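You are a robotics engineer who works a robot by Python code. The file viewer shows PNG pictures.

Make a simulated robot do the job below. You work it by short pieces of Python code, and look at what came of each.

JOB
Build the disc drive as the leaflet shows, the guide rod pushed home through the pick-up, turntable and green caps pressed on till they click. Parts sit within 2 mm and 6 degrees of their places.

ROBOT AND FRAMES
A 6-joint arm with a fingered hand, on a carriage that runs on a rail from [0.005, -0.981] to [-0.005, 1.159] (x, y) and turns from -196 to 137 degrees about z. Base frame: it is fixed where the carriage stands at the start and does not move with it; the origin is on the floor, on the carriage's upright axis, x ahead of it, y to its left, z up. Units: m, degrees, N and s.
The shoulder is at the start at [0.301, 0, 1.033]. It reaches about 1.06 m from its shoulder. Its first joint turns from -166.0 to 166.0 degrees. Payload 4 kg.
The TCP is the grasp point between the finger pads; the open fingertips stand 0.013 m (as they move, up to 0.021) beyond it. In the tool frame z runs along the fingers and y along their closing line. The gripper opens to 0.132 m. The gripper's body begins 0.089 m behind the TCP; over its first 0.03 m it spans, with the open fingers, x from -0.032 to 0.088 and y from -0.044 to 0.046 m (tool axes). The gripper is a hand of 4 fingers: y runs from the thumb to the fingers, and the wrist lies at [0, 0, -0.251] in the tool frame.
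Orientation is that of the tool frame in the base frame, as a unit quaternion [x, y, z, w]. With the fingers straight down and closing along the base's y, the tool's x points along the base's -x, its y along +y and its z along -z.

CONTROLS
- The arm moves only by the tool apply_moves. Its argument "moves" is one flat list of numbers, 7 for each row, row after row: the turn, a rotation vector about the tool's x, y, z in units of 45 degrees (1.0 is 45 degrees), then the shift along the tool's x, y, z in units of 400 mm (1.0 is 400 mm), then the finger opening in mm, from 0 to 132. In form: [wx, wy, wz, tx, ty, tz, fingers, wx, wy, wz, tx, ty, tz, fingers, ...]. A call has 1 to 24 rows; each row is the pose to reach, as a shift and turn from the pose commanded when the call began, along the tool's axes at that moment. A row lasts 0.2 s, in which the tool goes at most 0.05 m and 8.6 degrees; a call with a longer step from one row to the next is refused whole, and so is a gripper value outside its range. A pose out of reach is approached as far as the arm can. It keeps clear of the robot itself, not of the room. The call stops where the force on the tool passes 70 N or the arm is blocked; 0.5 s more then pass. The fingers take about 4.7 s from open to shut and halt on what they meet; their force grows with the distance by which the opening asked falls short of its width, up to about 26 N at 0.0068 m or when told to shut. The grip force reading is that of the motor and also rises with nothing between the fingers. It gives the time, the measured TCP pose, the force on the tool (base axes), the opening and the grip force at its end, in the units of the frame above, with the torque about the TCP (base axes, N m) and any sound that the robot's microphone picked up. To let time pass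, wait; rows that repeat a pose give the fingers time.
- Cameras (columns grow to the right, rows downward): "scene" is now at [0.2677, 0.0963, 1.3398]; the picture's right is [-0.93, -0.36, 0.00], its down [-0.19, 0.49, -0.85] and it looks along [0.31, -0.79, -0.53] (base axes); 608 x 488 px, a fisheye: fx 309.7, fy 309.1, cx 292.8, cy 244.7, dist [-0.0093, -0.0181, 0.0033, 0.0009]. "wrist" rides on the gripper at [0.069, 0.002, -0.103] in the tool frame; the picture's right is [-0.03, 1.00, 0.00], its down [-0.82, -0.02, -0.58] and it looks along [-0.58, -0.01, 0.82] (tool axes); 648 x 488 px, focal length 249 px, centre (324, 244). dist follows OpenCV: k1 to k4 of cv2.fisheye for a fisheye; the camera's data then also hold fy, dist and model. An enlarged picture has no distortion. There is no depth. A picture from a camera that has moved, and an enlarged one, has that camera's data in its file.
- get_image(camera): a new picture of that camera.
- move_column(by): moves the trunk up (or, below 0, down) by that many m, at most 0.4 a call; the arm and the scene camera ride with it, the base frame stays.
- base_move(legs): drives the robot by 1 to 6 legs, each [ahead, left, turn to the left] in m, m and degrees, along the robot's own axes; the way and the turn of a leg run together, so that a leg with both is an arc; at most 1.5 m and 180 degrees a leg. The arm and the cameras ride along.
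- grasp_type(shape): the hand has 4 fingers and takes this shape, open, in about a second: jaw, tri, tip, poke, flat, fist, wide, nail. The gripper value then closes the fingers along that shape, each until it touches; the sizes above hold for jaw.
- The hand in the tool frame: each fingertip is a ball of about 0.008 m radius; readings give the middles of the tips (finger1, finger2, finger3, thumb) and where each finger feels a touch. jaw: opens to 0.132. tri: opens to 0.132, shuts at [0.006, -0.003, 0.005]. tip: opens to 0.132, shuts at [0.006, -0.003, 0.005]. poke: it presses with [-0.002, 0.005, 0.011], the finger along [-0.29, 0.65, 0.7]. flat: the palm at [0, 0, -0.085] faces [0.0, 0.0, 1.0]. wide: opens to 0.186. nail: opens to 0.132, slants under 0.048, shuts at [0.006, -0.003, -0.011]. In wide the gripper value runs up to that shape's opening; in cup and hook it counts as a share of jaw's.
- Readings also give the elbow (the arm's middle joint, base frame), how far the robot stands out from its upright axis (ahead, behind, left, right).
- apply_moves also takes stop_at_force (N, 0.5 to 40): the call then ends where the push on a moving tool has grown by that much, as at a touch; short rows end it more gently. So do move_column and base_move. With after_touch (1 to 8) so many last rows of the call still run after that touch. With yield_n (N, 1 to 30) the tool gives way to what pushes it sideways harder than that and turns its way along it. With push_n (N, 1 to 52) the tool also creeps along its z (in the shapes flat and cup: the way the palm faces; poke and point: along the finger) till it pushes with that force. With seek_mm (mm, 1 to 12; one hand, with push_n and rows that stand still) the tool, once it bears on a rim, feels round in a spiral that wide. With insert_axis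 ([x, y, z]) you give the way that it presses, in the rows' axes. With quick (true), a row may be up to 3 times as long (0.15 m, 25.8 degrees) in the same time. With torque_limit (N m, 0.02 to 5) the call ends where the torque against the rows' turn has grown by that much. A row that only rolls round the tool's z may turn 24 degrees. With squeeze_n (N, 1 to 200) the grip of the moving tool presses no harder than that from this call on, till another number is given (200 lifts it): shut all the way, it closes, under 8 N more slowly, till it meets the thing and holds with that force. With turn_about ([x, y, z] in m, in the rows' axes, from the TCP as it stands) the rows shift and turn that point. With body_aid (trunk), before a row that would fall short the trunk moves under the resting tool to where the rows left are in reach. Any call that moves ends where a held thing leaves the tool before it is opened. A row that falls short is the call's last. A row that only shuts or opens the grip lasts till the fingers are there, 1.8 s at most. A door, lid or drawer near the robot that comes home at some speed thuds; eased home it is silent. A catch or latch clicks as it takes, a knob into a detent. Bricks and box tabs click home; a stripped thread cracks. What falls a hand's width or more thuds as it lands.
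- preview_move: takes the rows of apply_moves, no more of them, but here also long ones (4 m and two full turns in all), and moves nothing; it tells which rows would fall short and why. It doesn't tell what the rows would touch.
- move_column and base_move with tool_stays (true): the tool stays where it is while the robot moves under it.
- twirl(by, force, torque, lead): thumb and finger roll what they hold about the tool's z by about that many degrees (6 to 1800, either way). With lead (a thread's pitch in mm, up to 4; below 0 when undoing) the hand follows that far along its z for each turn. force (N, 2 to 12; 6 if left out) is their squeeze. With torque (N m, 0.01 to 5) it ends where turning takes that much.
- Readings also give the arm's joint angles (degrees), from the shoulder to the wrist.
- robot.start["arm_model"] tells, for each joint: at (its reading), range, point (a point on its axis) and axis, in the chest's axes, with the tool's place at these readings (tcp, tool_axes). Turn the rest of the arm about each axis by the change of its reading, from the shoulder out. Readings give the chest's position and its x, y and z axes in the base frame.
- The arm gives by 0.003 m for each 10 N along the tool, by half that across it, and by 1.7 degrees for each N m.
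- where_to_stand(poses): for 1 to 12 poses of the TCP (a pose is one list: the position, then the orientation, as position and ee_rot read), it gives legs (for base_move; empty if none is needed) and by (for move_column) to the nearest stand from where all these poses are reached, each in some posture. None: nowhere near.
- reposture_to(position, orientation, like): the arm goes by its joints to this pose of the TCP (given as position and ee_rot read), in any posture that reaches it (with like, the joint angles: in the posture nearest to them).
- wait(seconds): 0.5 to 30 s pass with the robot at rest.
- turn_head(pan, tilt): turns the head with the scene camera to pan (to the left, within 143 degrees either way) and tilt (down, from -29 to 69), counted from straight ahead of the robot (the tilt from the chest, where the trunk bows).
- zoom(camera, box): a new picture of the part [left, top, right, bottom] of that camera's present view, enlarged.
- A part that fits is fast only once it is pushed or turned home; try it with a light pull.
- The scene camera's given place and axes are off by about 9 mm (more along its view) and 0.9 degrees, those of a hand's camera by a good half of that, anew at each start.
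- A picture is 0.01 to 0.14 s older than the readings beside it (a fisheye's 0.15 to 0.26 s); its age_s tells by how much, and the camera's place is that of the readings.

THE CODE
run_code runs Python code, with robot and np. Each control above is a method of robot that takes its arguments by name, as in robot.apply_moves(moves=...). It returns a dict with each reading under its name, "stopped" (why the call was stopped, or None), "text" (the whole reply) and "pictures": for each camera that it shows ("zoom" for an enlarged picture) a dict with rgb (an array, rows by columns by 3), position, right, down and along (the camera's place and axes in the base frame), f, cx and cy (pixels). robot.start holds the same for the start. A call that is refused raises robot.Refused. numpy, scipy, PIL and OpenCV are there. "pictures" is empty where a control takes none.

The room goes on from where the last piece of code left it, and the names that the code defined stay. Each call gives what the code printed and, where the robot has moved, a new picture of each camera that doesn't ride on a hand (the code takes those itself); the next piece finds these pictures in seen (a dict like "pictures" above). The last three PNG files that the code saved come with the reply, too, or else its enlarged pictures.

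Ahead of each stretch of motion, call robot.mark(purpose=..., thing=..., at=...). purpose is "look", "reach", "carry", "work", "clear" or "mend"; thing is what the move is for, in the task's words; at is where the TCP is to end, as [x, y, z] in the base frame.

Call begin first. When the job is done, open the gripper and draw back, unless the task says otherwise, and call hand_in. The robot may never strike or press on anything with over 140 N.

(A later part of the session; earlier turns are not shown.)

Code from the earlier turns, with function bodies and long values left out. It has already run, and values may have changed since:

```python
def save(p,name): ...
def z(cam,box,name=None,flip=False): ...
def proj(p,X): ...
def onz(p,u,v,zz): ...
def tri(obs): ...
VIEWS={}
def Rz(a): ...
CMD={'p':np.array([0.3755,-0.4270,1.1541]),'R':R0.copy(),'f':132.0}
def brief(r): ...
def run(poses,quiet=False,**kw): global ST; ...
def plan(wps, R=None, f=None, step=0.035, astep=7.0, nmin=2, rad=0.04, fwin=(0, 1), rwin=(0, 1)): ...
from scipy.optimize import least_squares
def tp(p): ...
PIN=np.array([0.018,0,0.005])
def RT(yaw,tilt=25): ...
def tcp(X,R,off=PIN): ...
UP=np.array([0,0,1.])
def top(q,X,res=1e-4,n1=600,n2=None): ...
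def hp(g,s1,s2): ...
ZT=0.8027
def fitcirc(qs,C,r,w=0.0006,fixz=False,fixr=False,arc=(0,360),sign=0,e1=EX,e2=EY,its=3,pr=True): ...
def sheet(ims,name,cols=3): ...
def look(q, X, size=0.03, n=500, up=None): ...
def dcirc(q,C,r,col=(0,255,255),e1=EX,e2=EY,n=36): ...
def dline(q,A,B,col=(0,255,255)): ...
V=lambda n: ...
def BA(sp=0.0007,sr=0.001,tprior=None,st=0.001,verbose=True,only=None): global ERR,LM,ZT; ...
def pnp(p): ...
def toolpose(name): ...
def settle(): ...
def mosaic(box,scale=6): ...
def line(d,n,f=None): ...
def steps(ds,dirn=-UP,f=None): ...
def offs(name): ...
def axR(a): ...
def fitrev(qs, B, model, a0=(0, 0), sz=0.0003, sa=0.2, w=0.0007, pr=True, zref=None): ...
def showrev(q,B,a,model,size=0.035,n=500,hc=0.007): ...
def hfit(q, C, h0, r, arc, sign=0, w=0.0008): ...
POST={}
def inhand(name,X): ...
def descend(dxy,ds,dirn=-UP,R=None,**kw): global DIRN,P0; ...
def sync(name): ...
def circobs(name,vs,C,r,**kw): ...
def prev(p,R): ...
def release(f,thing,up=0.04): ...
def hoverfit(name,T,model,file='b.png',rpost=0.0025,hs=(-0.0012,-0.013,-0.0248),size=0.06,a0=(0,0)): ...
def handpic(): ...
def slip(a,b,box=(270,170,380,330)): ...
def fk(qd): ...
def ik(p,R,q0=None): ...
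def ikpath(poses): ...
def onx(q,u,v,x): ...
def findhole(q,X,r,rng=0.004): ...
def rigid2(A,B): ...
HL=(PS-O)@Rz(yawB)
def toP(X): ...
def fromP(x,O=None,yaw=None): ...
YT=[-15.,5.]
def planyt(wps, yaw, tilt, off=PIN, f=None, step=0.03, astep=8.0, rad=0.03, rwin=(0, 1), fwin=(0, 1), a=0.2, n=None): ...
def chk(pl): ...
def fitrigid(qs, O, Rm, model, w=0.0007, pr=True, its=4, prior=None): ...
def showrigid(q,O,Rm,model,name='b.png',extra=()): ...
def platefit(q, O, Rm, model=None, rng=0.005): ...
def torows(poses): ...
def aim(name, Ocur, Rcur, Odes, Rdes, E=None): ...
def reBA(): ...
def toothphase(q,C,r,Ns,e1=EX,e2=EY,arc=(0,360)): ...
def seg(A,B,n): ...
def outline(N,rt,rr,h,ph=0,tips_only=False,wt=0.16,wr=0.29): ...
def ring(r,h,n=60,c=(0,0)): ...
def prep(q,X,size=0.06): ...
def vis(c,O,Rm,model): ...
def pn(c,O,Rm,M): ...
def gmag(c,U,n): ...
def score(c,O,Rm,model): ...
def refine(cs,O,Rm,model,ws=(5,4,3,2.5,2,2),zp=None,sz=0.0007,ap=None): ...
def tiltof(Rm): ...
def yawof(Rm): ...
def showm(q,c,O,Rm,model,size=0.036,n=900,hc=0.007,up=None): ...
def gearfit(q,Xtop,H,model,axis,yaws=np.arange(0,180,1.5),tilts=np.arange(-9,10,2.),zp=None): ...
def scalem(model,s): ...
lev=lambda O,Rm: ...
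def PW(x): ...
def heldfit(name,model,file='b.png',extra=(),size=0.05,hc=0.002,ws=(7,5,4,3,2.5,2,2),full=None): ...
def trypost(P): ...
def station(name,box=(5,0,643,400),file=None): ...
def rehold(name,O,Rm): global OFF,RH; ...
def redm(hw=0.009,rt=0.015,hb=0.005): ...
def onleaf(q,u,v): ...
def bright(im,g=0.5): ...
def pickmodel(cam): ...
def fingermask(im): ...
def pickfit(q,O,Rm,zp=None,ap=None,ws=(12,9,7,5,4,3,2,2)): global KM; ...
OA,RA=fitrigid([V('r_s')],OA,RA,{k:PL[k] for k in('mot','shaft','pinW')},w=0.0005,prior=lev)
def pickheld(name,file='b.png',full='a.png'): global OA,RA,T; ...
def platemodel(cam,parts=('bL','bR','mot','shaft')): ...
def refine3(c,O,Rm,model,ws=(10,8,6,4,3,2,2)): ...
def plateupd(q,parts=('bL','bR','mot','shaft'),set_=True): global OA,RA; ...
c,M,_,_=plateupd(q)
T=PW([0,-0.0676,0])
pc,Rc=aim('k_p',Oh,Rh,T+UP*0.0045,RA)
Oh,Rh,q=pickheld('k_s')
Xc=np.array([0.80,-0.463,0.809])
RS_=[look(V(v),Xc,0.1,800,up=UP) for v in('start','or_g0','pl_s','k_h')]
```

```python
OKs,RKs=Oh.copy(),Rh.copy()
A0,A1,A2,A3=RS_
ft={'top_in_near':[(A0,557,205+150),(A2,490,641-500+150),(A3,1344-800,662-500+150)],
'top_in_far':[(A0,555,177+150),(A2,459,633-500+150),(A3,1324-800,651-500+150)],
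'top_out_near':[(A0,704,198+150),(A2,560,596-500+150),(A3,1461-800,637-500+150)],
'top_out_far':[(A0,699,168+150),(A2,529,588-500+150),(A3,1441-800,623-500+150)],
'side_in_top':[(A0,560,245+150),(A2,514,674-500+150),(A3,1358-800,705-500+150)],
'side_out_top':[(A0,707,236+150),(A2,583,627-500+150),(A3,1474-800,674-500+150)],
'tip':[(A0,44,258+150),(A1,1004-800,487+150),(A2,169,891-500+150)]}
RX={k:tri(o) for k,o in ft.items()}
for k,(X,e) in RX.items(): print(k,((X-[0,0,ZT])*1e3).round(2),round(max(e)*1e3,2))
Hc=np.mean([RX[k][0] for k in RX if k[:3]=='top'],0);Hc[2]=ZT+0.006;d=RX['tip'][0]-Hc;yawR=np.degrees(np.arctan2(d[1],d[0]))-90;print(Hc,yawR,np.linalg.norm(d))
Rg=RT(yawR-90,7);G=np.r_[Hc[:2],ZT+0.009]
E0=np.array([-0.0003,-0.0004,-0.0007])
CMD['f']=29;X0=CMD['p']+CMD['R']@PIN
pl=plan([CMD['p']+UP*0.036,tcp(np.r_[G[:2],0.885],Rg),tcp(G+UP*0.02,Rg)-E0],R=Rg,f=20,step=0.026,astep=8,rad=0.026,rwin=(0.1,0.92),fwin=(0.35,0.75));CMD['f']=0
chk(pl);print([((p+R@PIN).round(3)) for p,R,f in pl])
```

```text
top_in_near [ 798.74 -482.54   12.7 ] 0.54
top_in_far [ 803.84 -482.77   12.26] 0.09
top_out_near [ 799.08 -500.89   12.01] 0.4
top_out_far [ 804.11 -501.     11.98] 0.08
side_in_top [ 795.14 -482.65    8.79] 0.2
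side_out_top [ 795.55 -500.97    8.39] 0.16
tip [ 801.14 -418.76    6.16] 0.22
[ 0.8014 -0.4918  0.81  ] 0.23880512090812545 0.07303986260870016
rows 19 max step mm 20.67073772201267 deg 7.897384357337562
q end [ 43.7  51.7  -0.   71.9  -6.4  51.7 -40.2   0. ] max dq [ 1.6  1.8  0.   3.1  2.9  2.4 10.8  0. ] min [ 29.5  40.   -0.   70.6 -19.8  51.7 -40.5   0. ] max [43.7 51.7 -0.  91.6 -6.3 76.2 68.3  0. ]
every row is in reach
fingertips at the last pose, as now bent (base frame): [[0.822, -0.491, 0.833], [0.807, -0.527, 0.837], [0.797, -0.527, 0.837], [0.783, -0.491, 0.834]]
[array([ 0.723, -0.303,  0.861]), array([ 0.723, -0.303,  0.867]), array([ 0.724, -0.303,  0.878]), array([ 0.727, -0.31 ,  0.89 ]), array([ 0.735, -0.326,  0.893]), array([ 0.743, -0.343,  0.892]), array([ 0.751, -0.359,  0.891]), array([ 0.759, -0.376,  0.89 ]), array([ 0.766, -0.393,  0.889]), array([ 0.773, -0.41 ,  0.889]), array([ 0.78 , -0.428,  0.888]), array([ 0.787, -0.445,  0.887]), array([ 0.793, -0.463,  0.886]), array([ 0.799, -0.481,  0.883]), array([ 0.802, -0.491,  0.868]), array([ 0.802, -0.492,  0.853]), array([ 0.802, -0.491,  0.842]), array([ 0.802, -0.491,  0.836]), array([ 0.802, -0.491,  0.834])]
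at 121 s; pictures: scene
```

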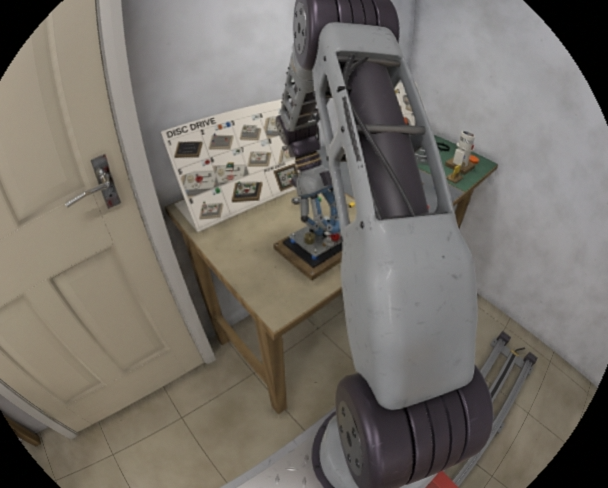

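```python
r=release(29.5,'pick-up',0.036);brief(r)
assert 'touch' not in r['text']
pl=[(p,R,29.5 if f>28.9 else f) for p,R,f in pl]
robot.mark(purpose='reach',thing='guide rod',at=tcp(G,Rg).tolist())
r=run(pl);YT[:]=[yawR-90,7]
q=station('d_h',file='a.png')
save(z('scene',[290,215,350,265]),'b.png')
```

```text
t 122.6 pos [0.7098, -0.3024, 0.8706] err(mm) [-0.5  0.4 -1.4] rot err [ 0.13 -0.14  0.15] F [-0.2, -0.6, -0.5] T [-0.03, 0.0, 0.01] open 0.0322 gf 0.1 stopped None
    mean force: [-0.02, 0.14, 0.48]
    fingertips: [[0.0183, 0.0241, 0.0051], [-0.018, 0.0236, 0.0051], [-0.0181, -0.0218, 0.0052], [0.0174, -0.0236, 0.0048]]
    joint angles: [29.4, 42.0, 0.0, 91.8, -15.2, 72.9, 68.2]
    joints allow a turn about the tool's z of: [100.0, -240.0]
t 126.8 pos [0.8006, -0.5084, 0.8394] err(mm) [-1.2  0.3 -1.5] rot err [ 0.03  0.17 -0.09] F [-0.5, 0.0, -0.1] T [-0.03, -0.01, -0.03] open 0.0198 gf 0.0 stopped None
    fingertips: [[0.0185, 0.0176, 0.0052], [-0.0178, 0.0174, 0.0046], [-0.0183, -0.0178, 0.0049], [0.018, -0.0185, 0.005]]
    joint angles: [43.7, 51.7, 0.0, 72.0, -6.5, 51.9, -40.0]
    joints allow a turn about the tool's z of: [210.0, -130.0]
d_h {'tb': 10, 'post': 0} n 10 out 0 med 1.00 d [-0.09 -0.04  0.05] [ 0.3  1.  -0.9] | tcp-cmd mm [-0.48 -0.61 -0.7 ] rot [-0.08  0.22 -0.09]
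at 127 s; pictures: scene, a.png, b.png
```

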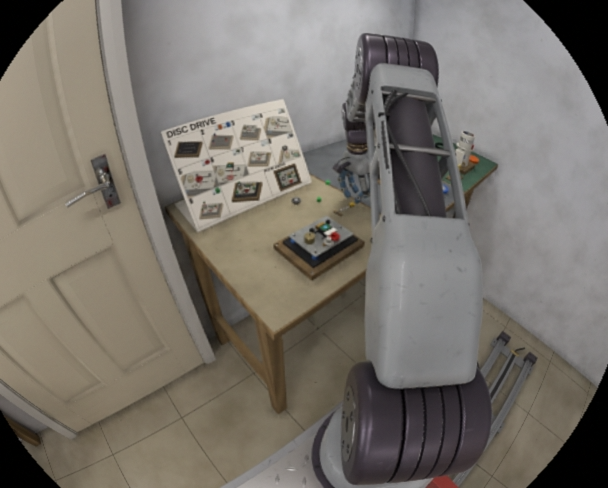

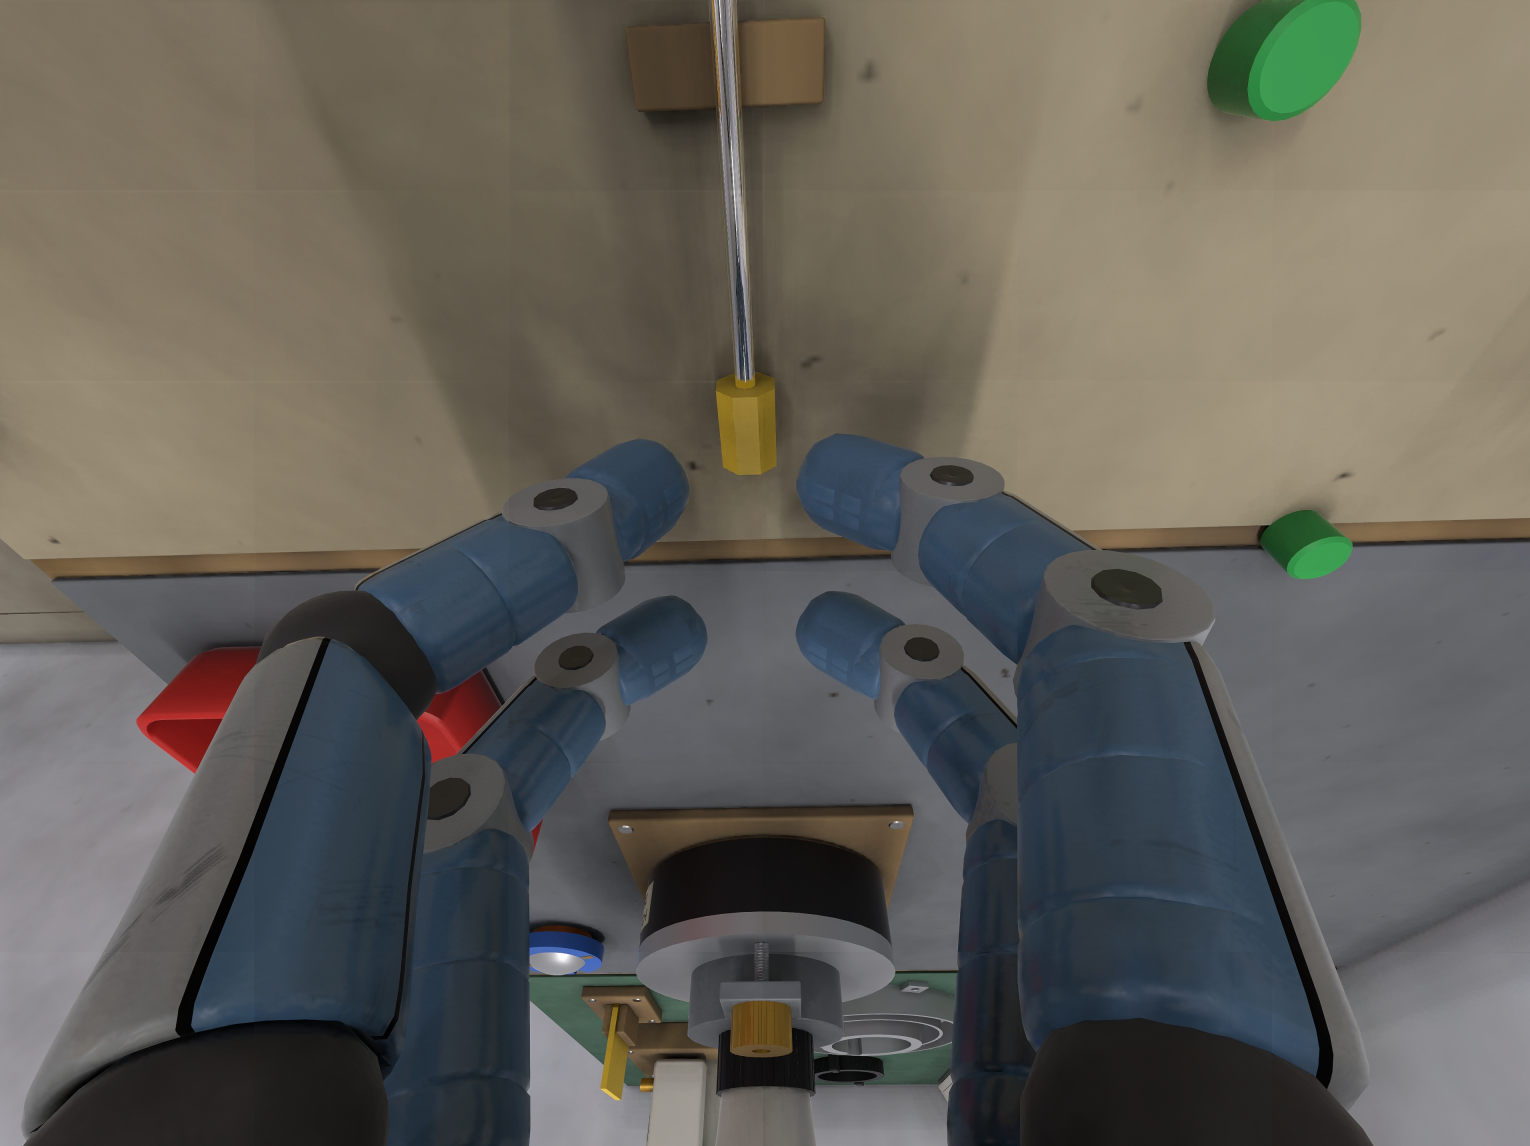

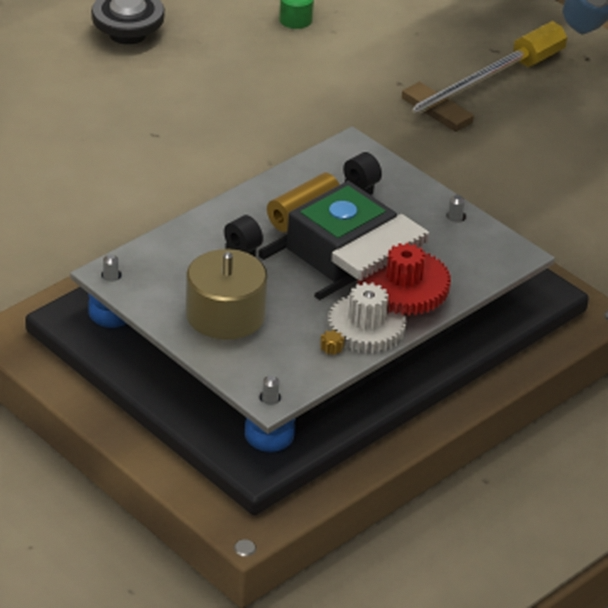

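```python
def rodmodel(cam,rs=2.0,y0=13,y1=68):
    m=lambda *a:np.array(a)*1e-3;S=[];a=6.03;b=a*np.tan(np.pi/8)
    oc=[(a,-b),(a,b),(b,a),(-b,a),(-a,b),(-a,-b)]
    for x,zz in oc[1:5]: S+=seg(m(x,-9,zz),m(x,9,zz),16)
    for i in(1,2,3):
        for y in(-9,9): S+=seg(m(oc[i][0],y,oc[i][1]),m(oc[i+1][0],y,oc[i+1][1]),10)
    a0=np.arctan2(cam[2],cam[0]);da=np.arccos(rs*1e-3/np.hypot(cam[0],cam[2]))
    for s in(-1,1):
        for y in np.arange(y0,y1,0.5): S.append(np.r_[m(rs*np.cos(a0+s*da),y,rs*np.sin(a0+s*da)),0,1,0])
    return [(np.array(S),None)]
RSH=2.0
def rodfit(q,O,Rm,zp=None,ws=(12,9,7,5,4,3,2,2),ap=None,**kw):
    global DMo
    DMo=rodmodel(Rm.T@(q['position']-O),RSH,**kw);c=prep(q,O+Rm[:,1]*0.03,0.11);O,Rm,e,n=refine(c,O,Rm,DMo,ws=ws,zp=zp,ap=ap)
    print('rod handle',(O*1e3).round(2),'tip',((O+Rm[:,1]*0.073)*1e3).round(2),'pitch,roll',tiltof(Rm),'yaw',round(yawof(Rm),2),'med %.2f n %d'%(e,n));return O,Rm,c
Oa,Ra,ca=rodfit(q,Hc,Rz(yawR));save(showm(q,ca,Oa,Ra,DMo,0.06,800,0.0),'a.png')
assert np.linalg.norm(Oa[:2]-Hc[:2])<0.001
r=run(plan([tcp(G+UP*0.0012,Rg)-E0],step=0.006,f=17),stop_at_force=3)
q=station('d_g0');p,R=toolpose('d_g0');Oa,Ra,ca=rodfit(q,Hc,Rz(yawR));print('pinch - handle',(p+R@PIN-Hc)*1e3)
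save(showm(q,ca,Oa,Ra,DMo,0.06,800,0.0),'b.png')
```

```text
rod handle [ 801.56 -491.69  810.39] tip [ 800.27 -418.7   809.9 ] pitch,roll [-0.39  0.4 ] yaw 1.02 med 0.59 n 212
t 128.1 pos [0.802, -0.5083, 0.8215] err(mm) [ 0.2  0.4 -0.6] rot err [ 0.02  0.17 -0.17] F [-0.4, -0.2, -0.8] T [-0.01, 0.0, 0.01] open 0.0184 gf 0.1 stopped None
    fingertips: [[0.0183, 0.0171, 0.0047], [-0.0181, 0.0165, 0.0049], [-0.0181, -0.0168, 0.0054], [0.0176, -0.0178, 0.0052]]
    joint angles: [43.7, 53.1, 0.0, 72.3, -6.7, 50.1, -39.7]
    joints allow a turn about the tool's z of: [210.0, -130.0]
d_g0 {'tb': 6, 'post': 0} n 6 out 0 med 1.09 d [-0.1   0.04 -0.01] [ 0.5 -0.   0.9] | tcp-cmd mm [-0.43 -0.78 -0.69] rot [ 0.    0.21 -0.08]
rod handle [ 801.56 -491.79  810.23] tip [ 802.15 -418.79  809.69] pitch,roll [-0.43 -0.16] yaw -0.46 med 0.57 n 208
pinch - handle [-0.1375 -0.3774  4.2093]
at 128 s; pictures: scene, a.png, b.png
```

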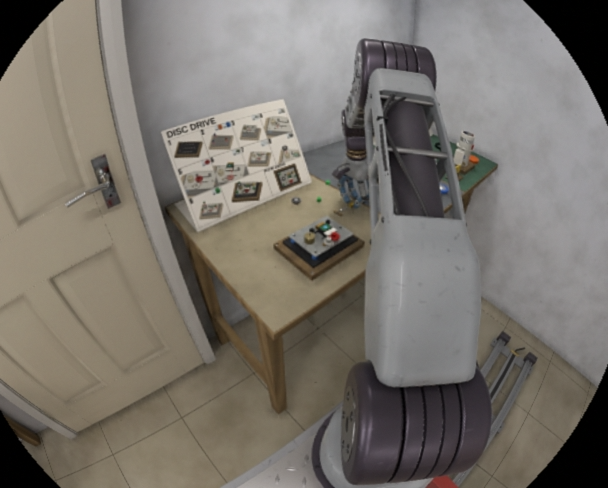

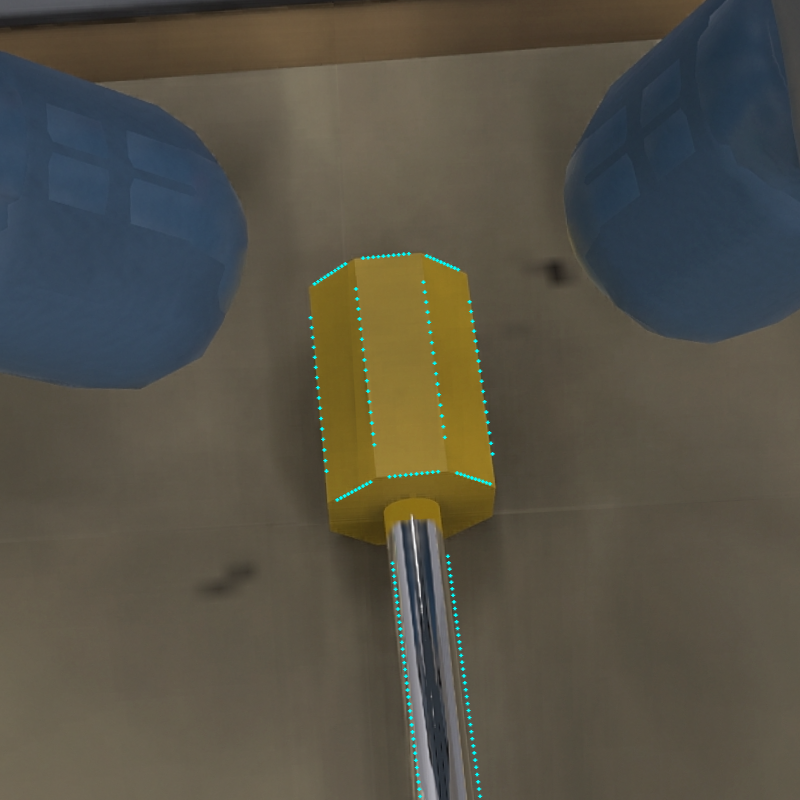

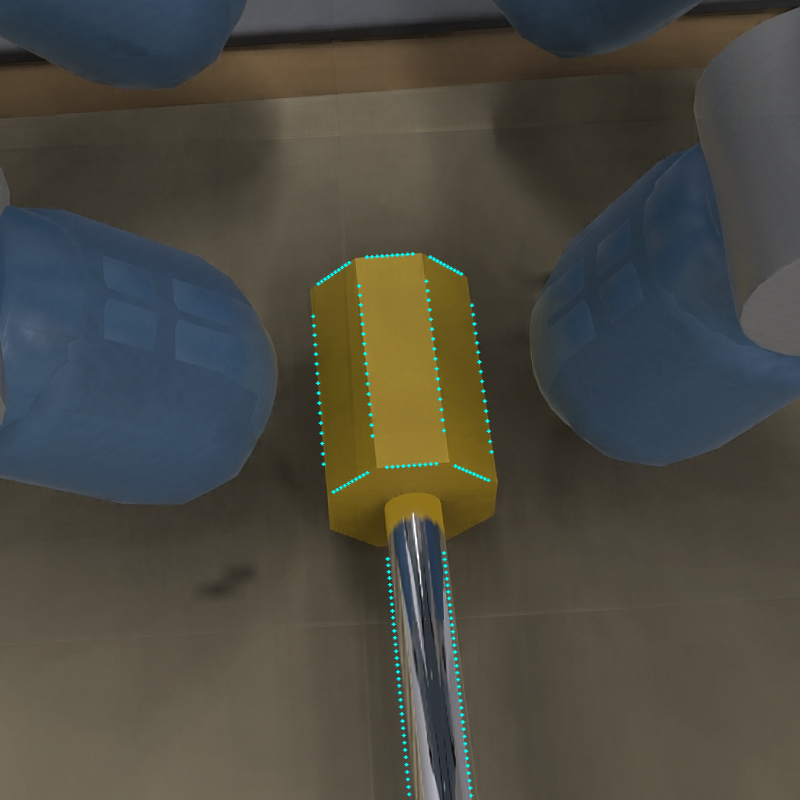

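```python
pe=CMD['p']+[0.0001,0.0002,-0.0015]
r=run([(CMD['p']*0.4+pe*0.6,Rg,17),(pe,Rg,17),(pe,Rg,0)],squeeze_n=10)
q=station('d_g',file='a.png');p,R=toolpose('d_g');print('pinch - handle',(p+R@PIN-Hc)*1e3)
rodfit(V('d_g0'),Hc,Rz(yawR),y1=13)
Og,Rgd,cg=rodfit(q,Hc,Rz(yawR),y1=13)
save(showm(q,cg,Og,Rgd,DMo,0.05,800,0.0),'b.png')
sheet([top(V(v),Hc+[0,0.03,0],6e-5,1500,330) for v in('d_g0','d_g')],'c.png',1)
```

```text
t 130.1 pos [0.8014, -0.5074, 0.8211] err(mm) [-0.5  1.1  0.5] rot err [ 0.11  0.09 -0.16] F [-0.5, 1.1, 5.0] T [0.05, 0.02, 0.01] open 0.0037 gf 6.3 stopped None
    fingertips: [[0.0188, 0.0095, 0.002], [-0.0179, 0.0053, 0.0038], [-0.0181, -0.005, 0.0038], [0.0178, -0.0061, 0.0039]]
    touch: [[0.0192, 0.0059, 0.009], -, -, [0.0193, -0.0031, 0.0086]]
    joint angles: [43.7, 52.9, 0.0, 72.5, -6.6, 50.1, -39.8]
    joints allow a turn about the tool's z of: [210.0, -130.0]
d_g {'tb': 6, 'post': 0} n 6 out 0 med 1.17 d [-0.12  0.01 -0.01] [ 0.8  0.6 -1.3] | tcp-cmd mm [-1.22 -0.26  1.3 ] rot [-0.02  0.19 -0.09]
pinch - handle [-0.812   0.3397  4.6941]
rod handle [ 801.56 -491.57  810.53] tip [ 801.31 -418.57  810.5 ] pitch,roll [-0.03  0.06] yaw 0.19 med 0.24 n 119
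rod handle [ 801.76 -490.51  810.94] tip [ 797.89 -418.2   820.17] pitch,roll [7.12 2.33] yaw 3.18 med 0.23 n 15
at 130 s; pictures: scene, a.png, b.png, c.png
```

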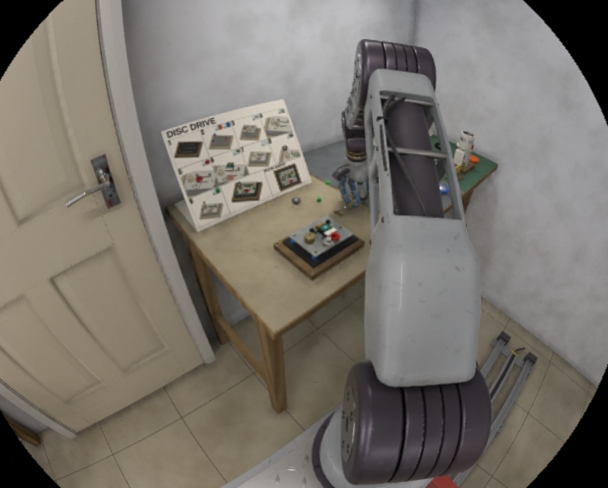

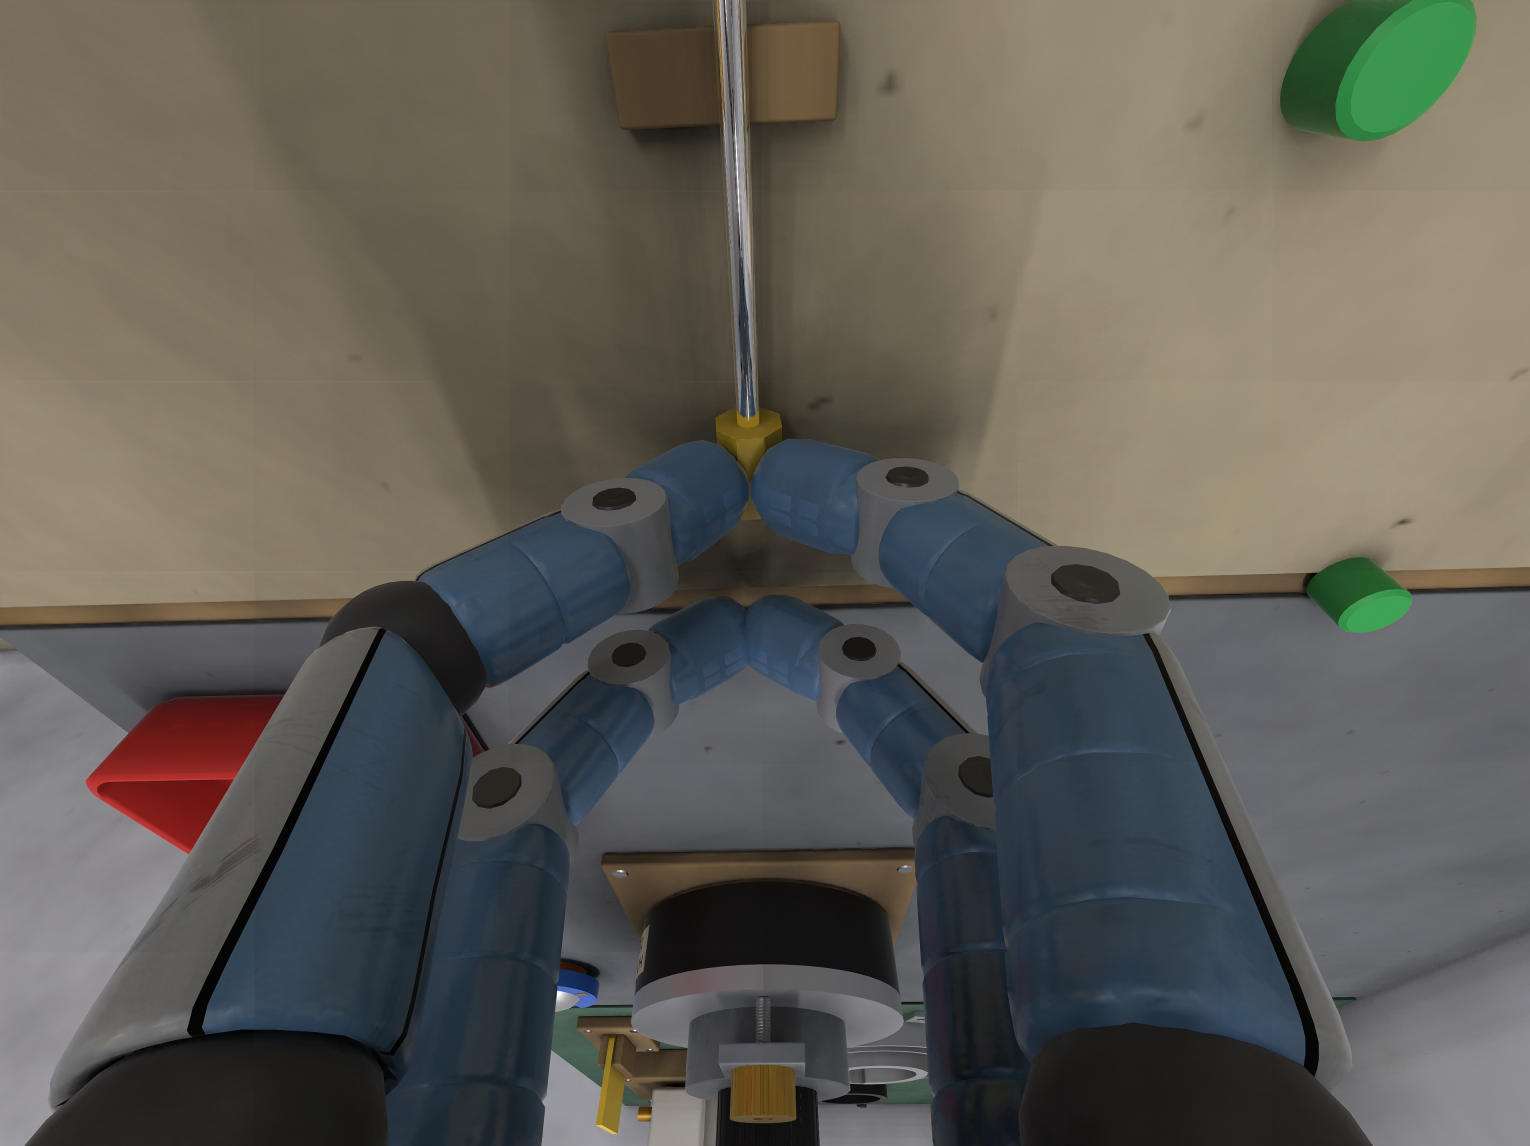

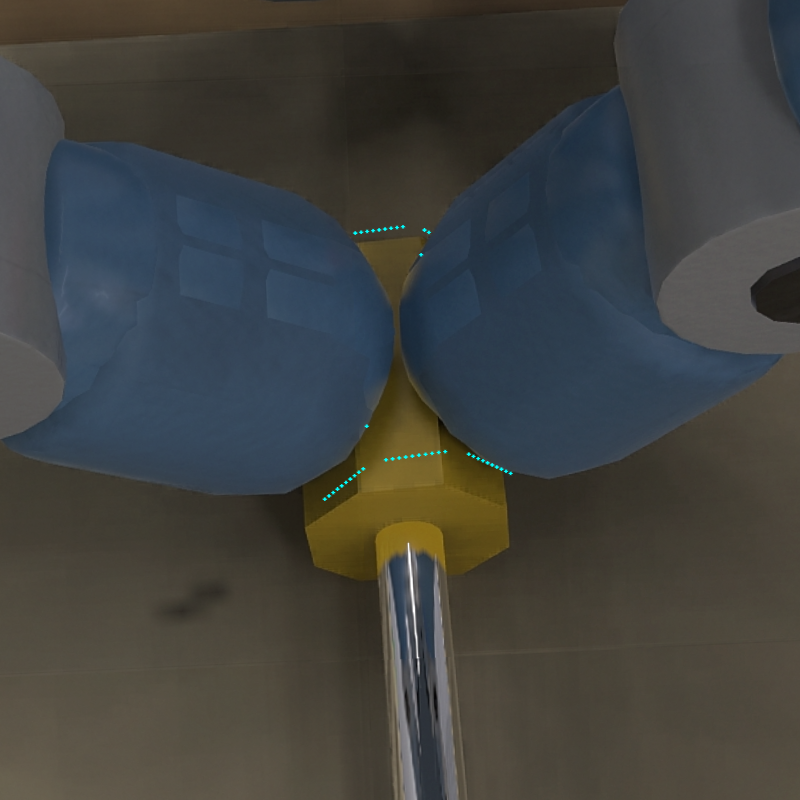

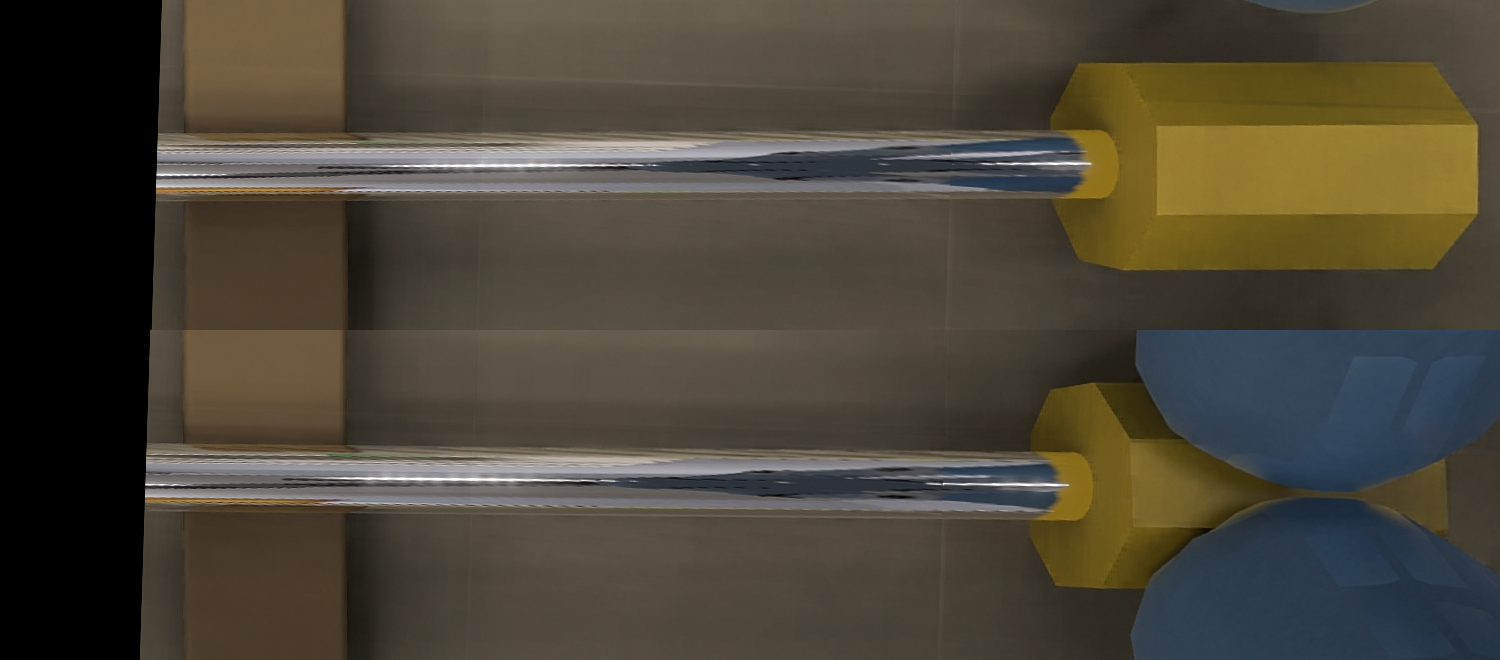

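```python
print('mat edge',onz(q,600/.4,612/.4,ZT),onz(q,1200/.4,596/.4,ZT))
robot.mark(purpose='mend',thing='guide rod',at=(CMD['p']+UP*0.007).tolist())
r=run([(CMD['p'],Rg,20)],quiet=True)
Rg=RT(yawR-90,3)
r=run(plan([tcp(G+[0,0.003,0.008],Rg)-E0],R=Rg,f=32,step=0.005),quiet=True)
r=robot.grasp_type(shape='nail');ST=r;brief(r);CMD['f']=132
r=run([(CMD['p'],Rg,24)])
if r['opening']>0.03: r=run([(CMD['p'],Rg,24)])
q=station('d_n',file='a.png')
save(z('scene',[320,160,380,220]),'b.png')
```

```text
mat edge [ 0.7611 -0.5359  0.804 ] [ 0.9119 -0.5352  0.804 ]
t 134.1 pos [0.8018, -0.5058, 0.8266] err(mm) [-0.   0.3 -1.1] rot err [-0.24  0.17 -0.08] F [0.5, -0.1, 0.0] T [-0.01, 0.01, 0.03] open 0.1248 gf 0.1 stopped None
    fingertips: [[0.018, 0.0731, 0.0056], [-0.0181, 0.0733, 0.0068], [-0.0182, -0.0722, 0.0057], [0.0173, -0.0732, 0.0059]]
    joint angles: [44.4, 53.8, 0.0, 69.4, -3.0, 54.7, -42.9]
t 136.9 pos [0.8018, -0.5058, 0.8266] err(mm) [-0.   0.3 -1.1] rot err [-0.24  0.17 -0.08] F [-0.5, 0.8, -1.1] T [0.01, 0.02, 0.0] open 0.0235 gf 0.1 stopped None
    mean force: [0.0, -0.11, 0.02]
    fingertips: [[0.0178, 0.0188, -0.0109], [-0.0186, 0.0182, -0.0106], [-0.0174, -0.0192, -0.0113], [0.0174, -0.02, -0.0109]]
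    joint angles: [44.4, 53.8, 0.0, 69.4, -3.0, 54.7, -42.9]
    joints allow a turn about the tool's z of: [210.0, -130.0]
d_n {'tb': 8, 'post': 0} n 8 out 0 med 1.33 d [-0.18 -0.03 -0.05] [-1.7  0.4  0.2] | tcp-cmd mm [-0.16 -0.23 -0.06] rot [-0.4   0.27 -0.08]
at 137 s; pictures: scene, a.png, b.png
```

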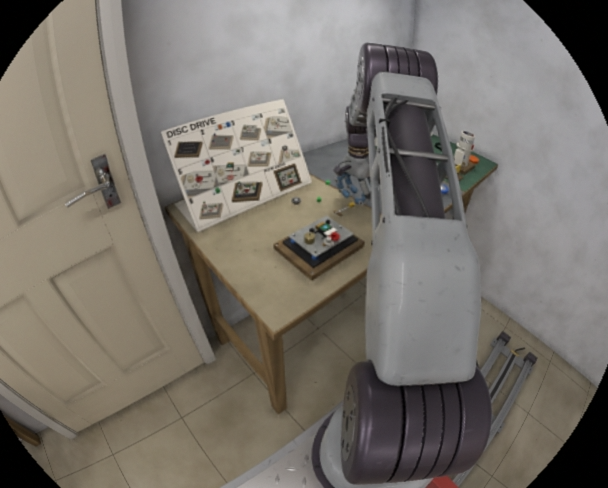

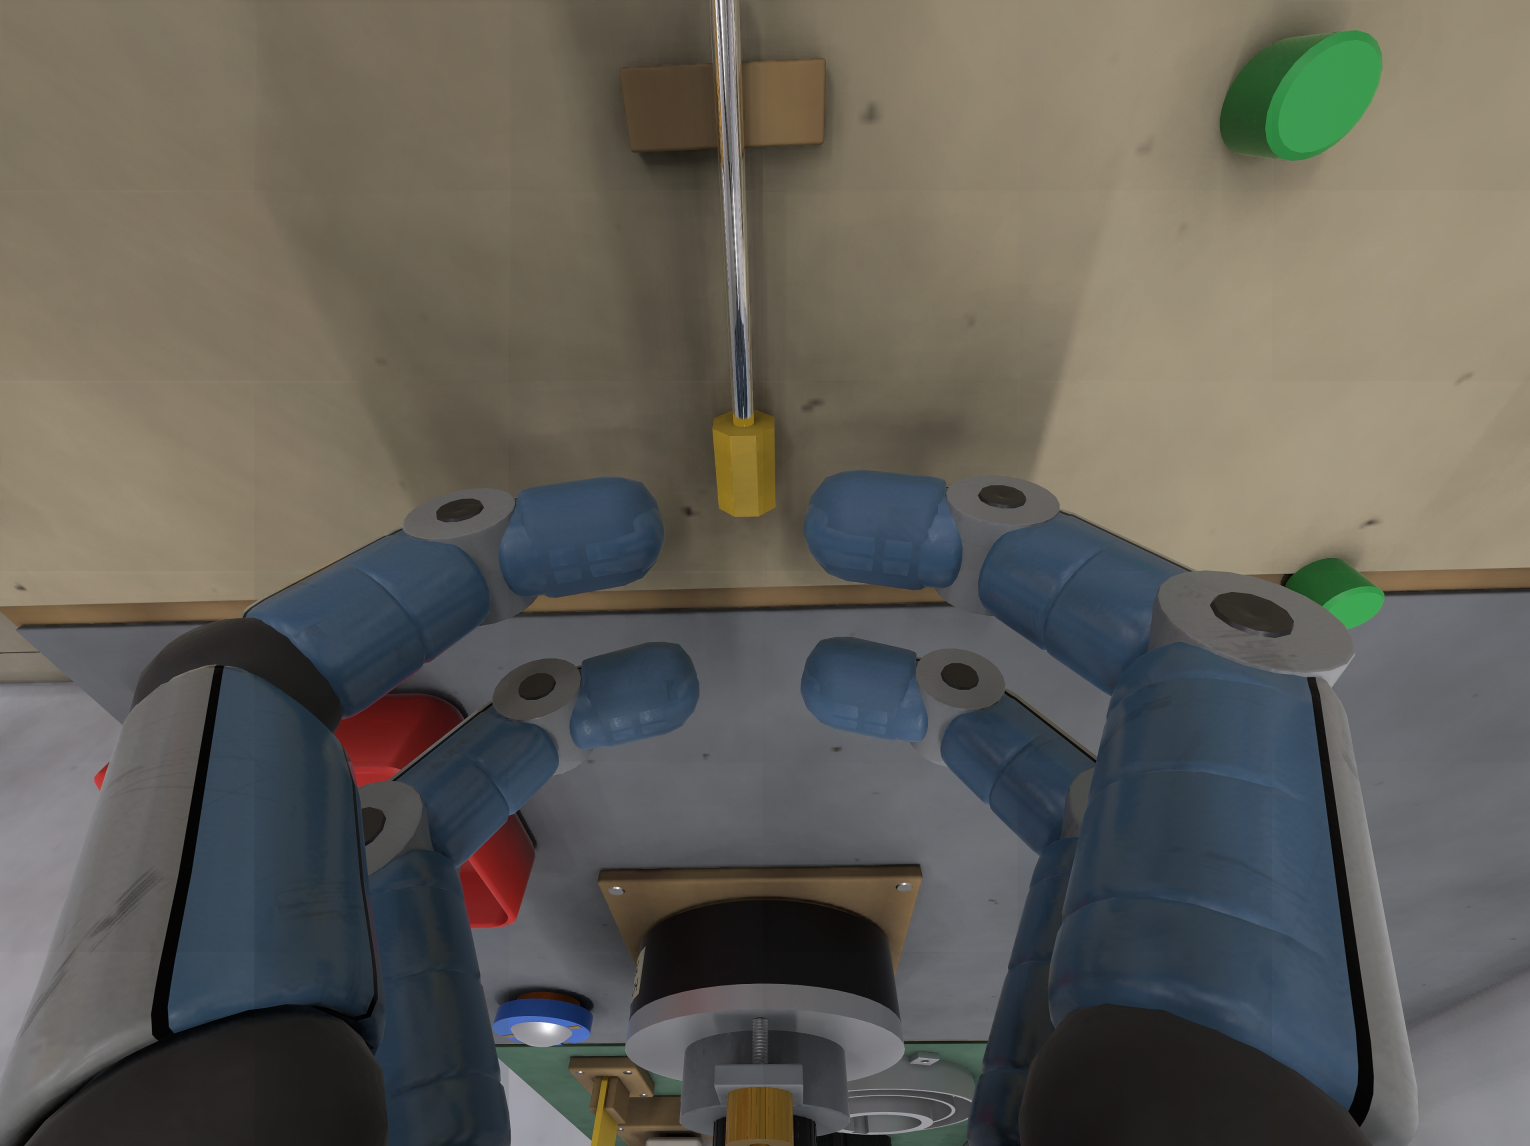

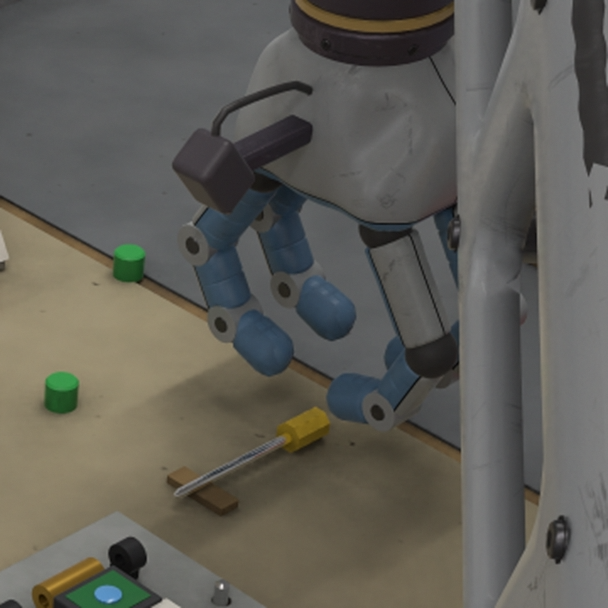

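```python
PINN=np.array([0.018,0,-0.011])
t=tp(VIEWS['d_n']);print('hubs',onx(t,1002/.4,497/.4,0.029),onx(t,460/.4,510/.4,0.029),onx(t,1252/.4,614/.4,0.030))
Oa,Ra,ca=rodfit(q,Hc+[0.0003,0.0013,0],Rz(yawR),y1=13)
print(onz(q,745/.4,400/.4,ZT+0.006),onz(q,726.5/.4,10/.4,ZT+0.006))
Hc2=np.r_[Oa[:2]+[0,-0.0002],ZT+0.006]
E0=np.array([-0.0003,-0.0005,-0.0005])
pe=tcp(np.r_[Hc2[0],Hc2[1]+0.001,ZT+0.0135],Rg,PINN)-E0
pl=plan([pe],step=0.006);P0=pe.copy();DIRN=-UP
pl=pl[:-1]+[(pe-UP*0.001*k,Rg,24) for k in range(0,10)]
r=run(pl,stop_at_force=2.5)
q=station('d_t',file='a.png');sync('d_t');p,R=toolpose('d_t');print('pinch - handle',(p+R@PINN-Hc2)*1e3)
```

```text
hubs [ 0.029   0.0374 -0.0245] [ 0.029  -0.039  -0.0234] [ 0.03    0.0529 -0.0525]
rod handle [ 801.58 -490.28  810.73] tip [ 802.29 -417.28  810.47] pitch,roll [-0.2   0.12] yaw -0.56 med 0.25 n 118
[ 0.8022 -0.477   0.81  ] [ 0.8026 -0.4225  0.81  ]
t 140.5 pos [0.8001, -0.5078, 0.799] err(mm) [0. 0. 0.] rot err [-0.08  0.17 -0.08] F [-0.5, -0.1, 1.5] T [0.06, 0.02, 0.01] open 0.0241 gf 0.1 stopped stopped in row 14: the force on the tool changed by as much as was asked; the commanded pose now lies on the row's line, as far along as the tool got
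    fingertips: [[0.0182, 0.0198, -0.0106], [-0.018, 0.0197, -0.0109], [-0.0188, -0.0198, -0.0109], [0.0174, -0.02, -0.0109]]
    touch: [[0.0229, 0.015, -0.003], -, -, [0.0221, -0.0148, -0.0031]]
    joint angles: [44.5, 56.0, 0.0, 69.6, -3.0, 52.5, -42.9]
    joints allow a turn about the tool's z of: [210.0, -130.0]
    stopped in row 14: the force on the tool changed by as much as was asked; the commanded pose now lies on the row's line, as far along as the tool got
d_t {'tb': 5, 'post': 0} n 5 out 0 med 0.58 d [-0.03  0.02 -0.  ] [ 0.  -1.1  0.5] | tcp-cmd mm [0.97 0.41 1.66] rot [-0.17  0.23 -0.03]
pinch - handle [-0.5318  1.6741  0.5981]
at 140 s; pictures: scene, a.png
```

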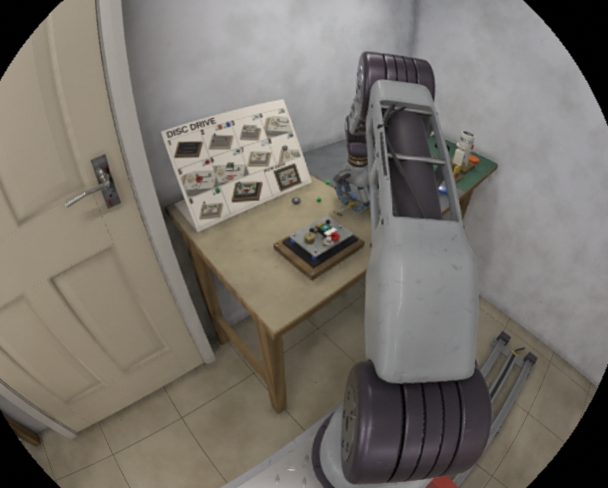

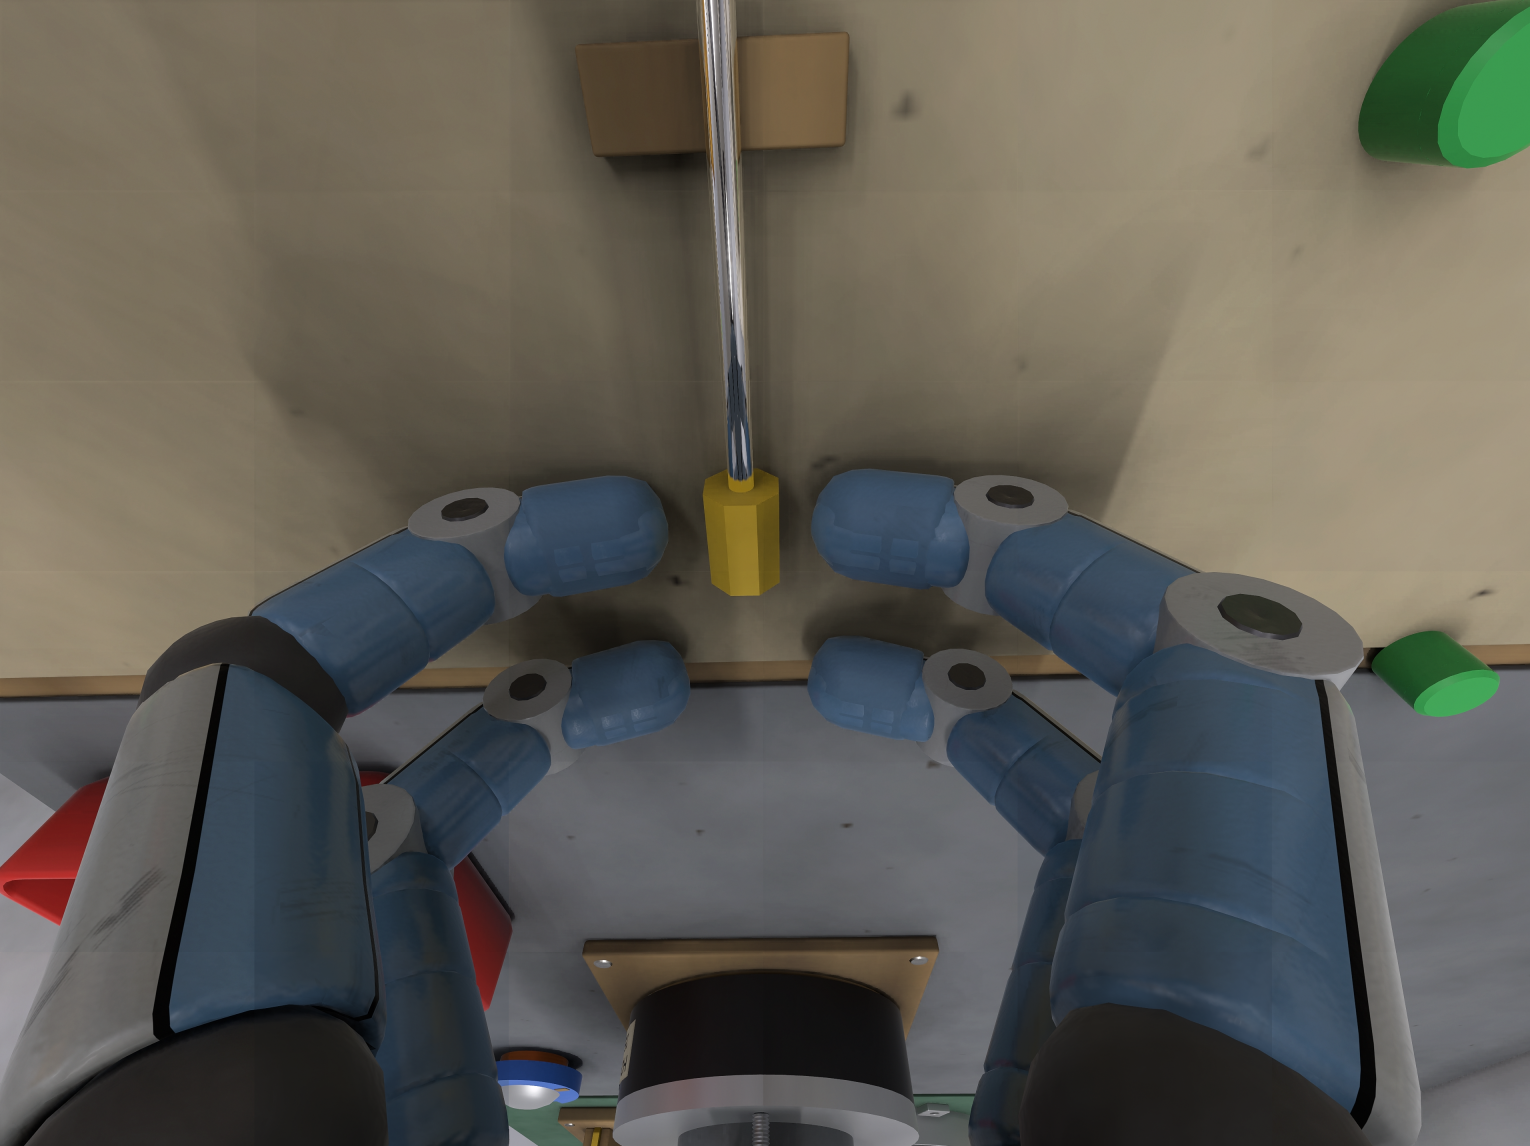

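```python
P0=CMD['p'].copy();DIRN=Rg[:,2].copy()
r=run([(CMD['p'],Rg,0)],squeeze_n=7,push_n=3)
q=station('d_g2',file='a.png');sync('d_g2');p,R=toolpose('d_g2');print('pinch - handle',(p+R@PINN-Hc2)*1e3)
rodfit(V('d_t'),Hc2,Rz(-0.4),y1=13)
Og,Rgd,cg=rodfit(q,Hc2,Rz(-0.4),y1=13)
save(showm(q,cg,Og,Rgd,DMo,0.05,800,0.0),'b.png')
```

```text
t 142.3 pos [0.8019, -0.5067, 0.7987] err(mm) [0. 0. 0.] rot err [-0.08  0.17 -0.08] F [-0.5, 0.0, 3.1] T [0.05, 0.0, 0.02] open 0.0054 gf 7.0 stopped None
    fingertips: [[0.0181, 0.0106, -0.0123], [-0.018, 0.006, -0.0119], [-0.0179, -0.006, -0.0123], [0.0176, -0.0125, -0.0116]]
    touch: [[0.0188, 0.0062, -0.0109], -, -, [0.0196, -0.0073, -0.0096]]
    joint angles: [44.5, 56.0, 0.0, 69.6, -3.0, 52.4, -42.9]
    joints allow a turn about the tool's z of: [210.0, -130.0]
d_g2 {'tb': 4, 'post': 0} n 4 out 0 med 2.03 d [-0.02  0.03  0.05] [-0.   0.1 -0.1] | tcp-cmd mm [-0.8  -1.2   1.13] rot [-0.3   0.31  0.05]
pinch - handle [-0.5197  1.1846 -0.2753]
rod handle [ 801.47 -490.42  810.46] tip [ 802.21 -417.42  810.33] pitch,roll [-0.1   0.05] yaw -0.58 med 0.24 n 121
rod handle [ 800.23 -493.    807.88] tip [ 799.23 -420.11  804.02] pitch,roll [-3.11 19.88] yaw 0.24 med 0.72 n 44
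at 142 s; pictures: scene, a.png, b.png
```

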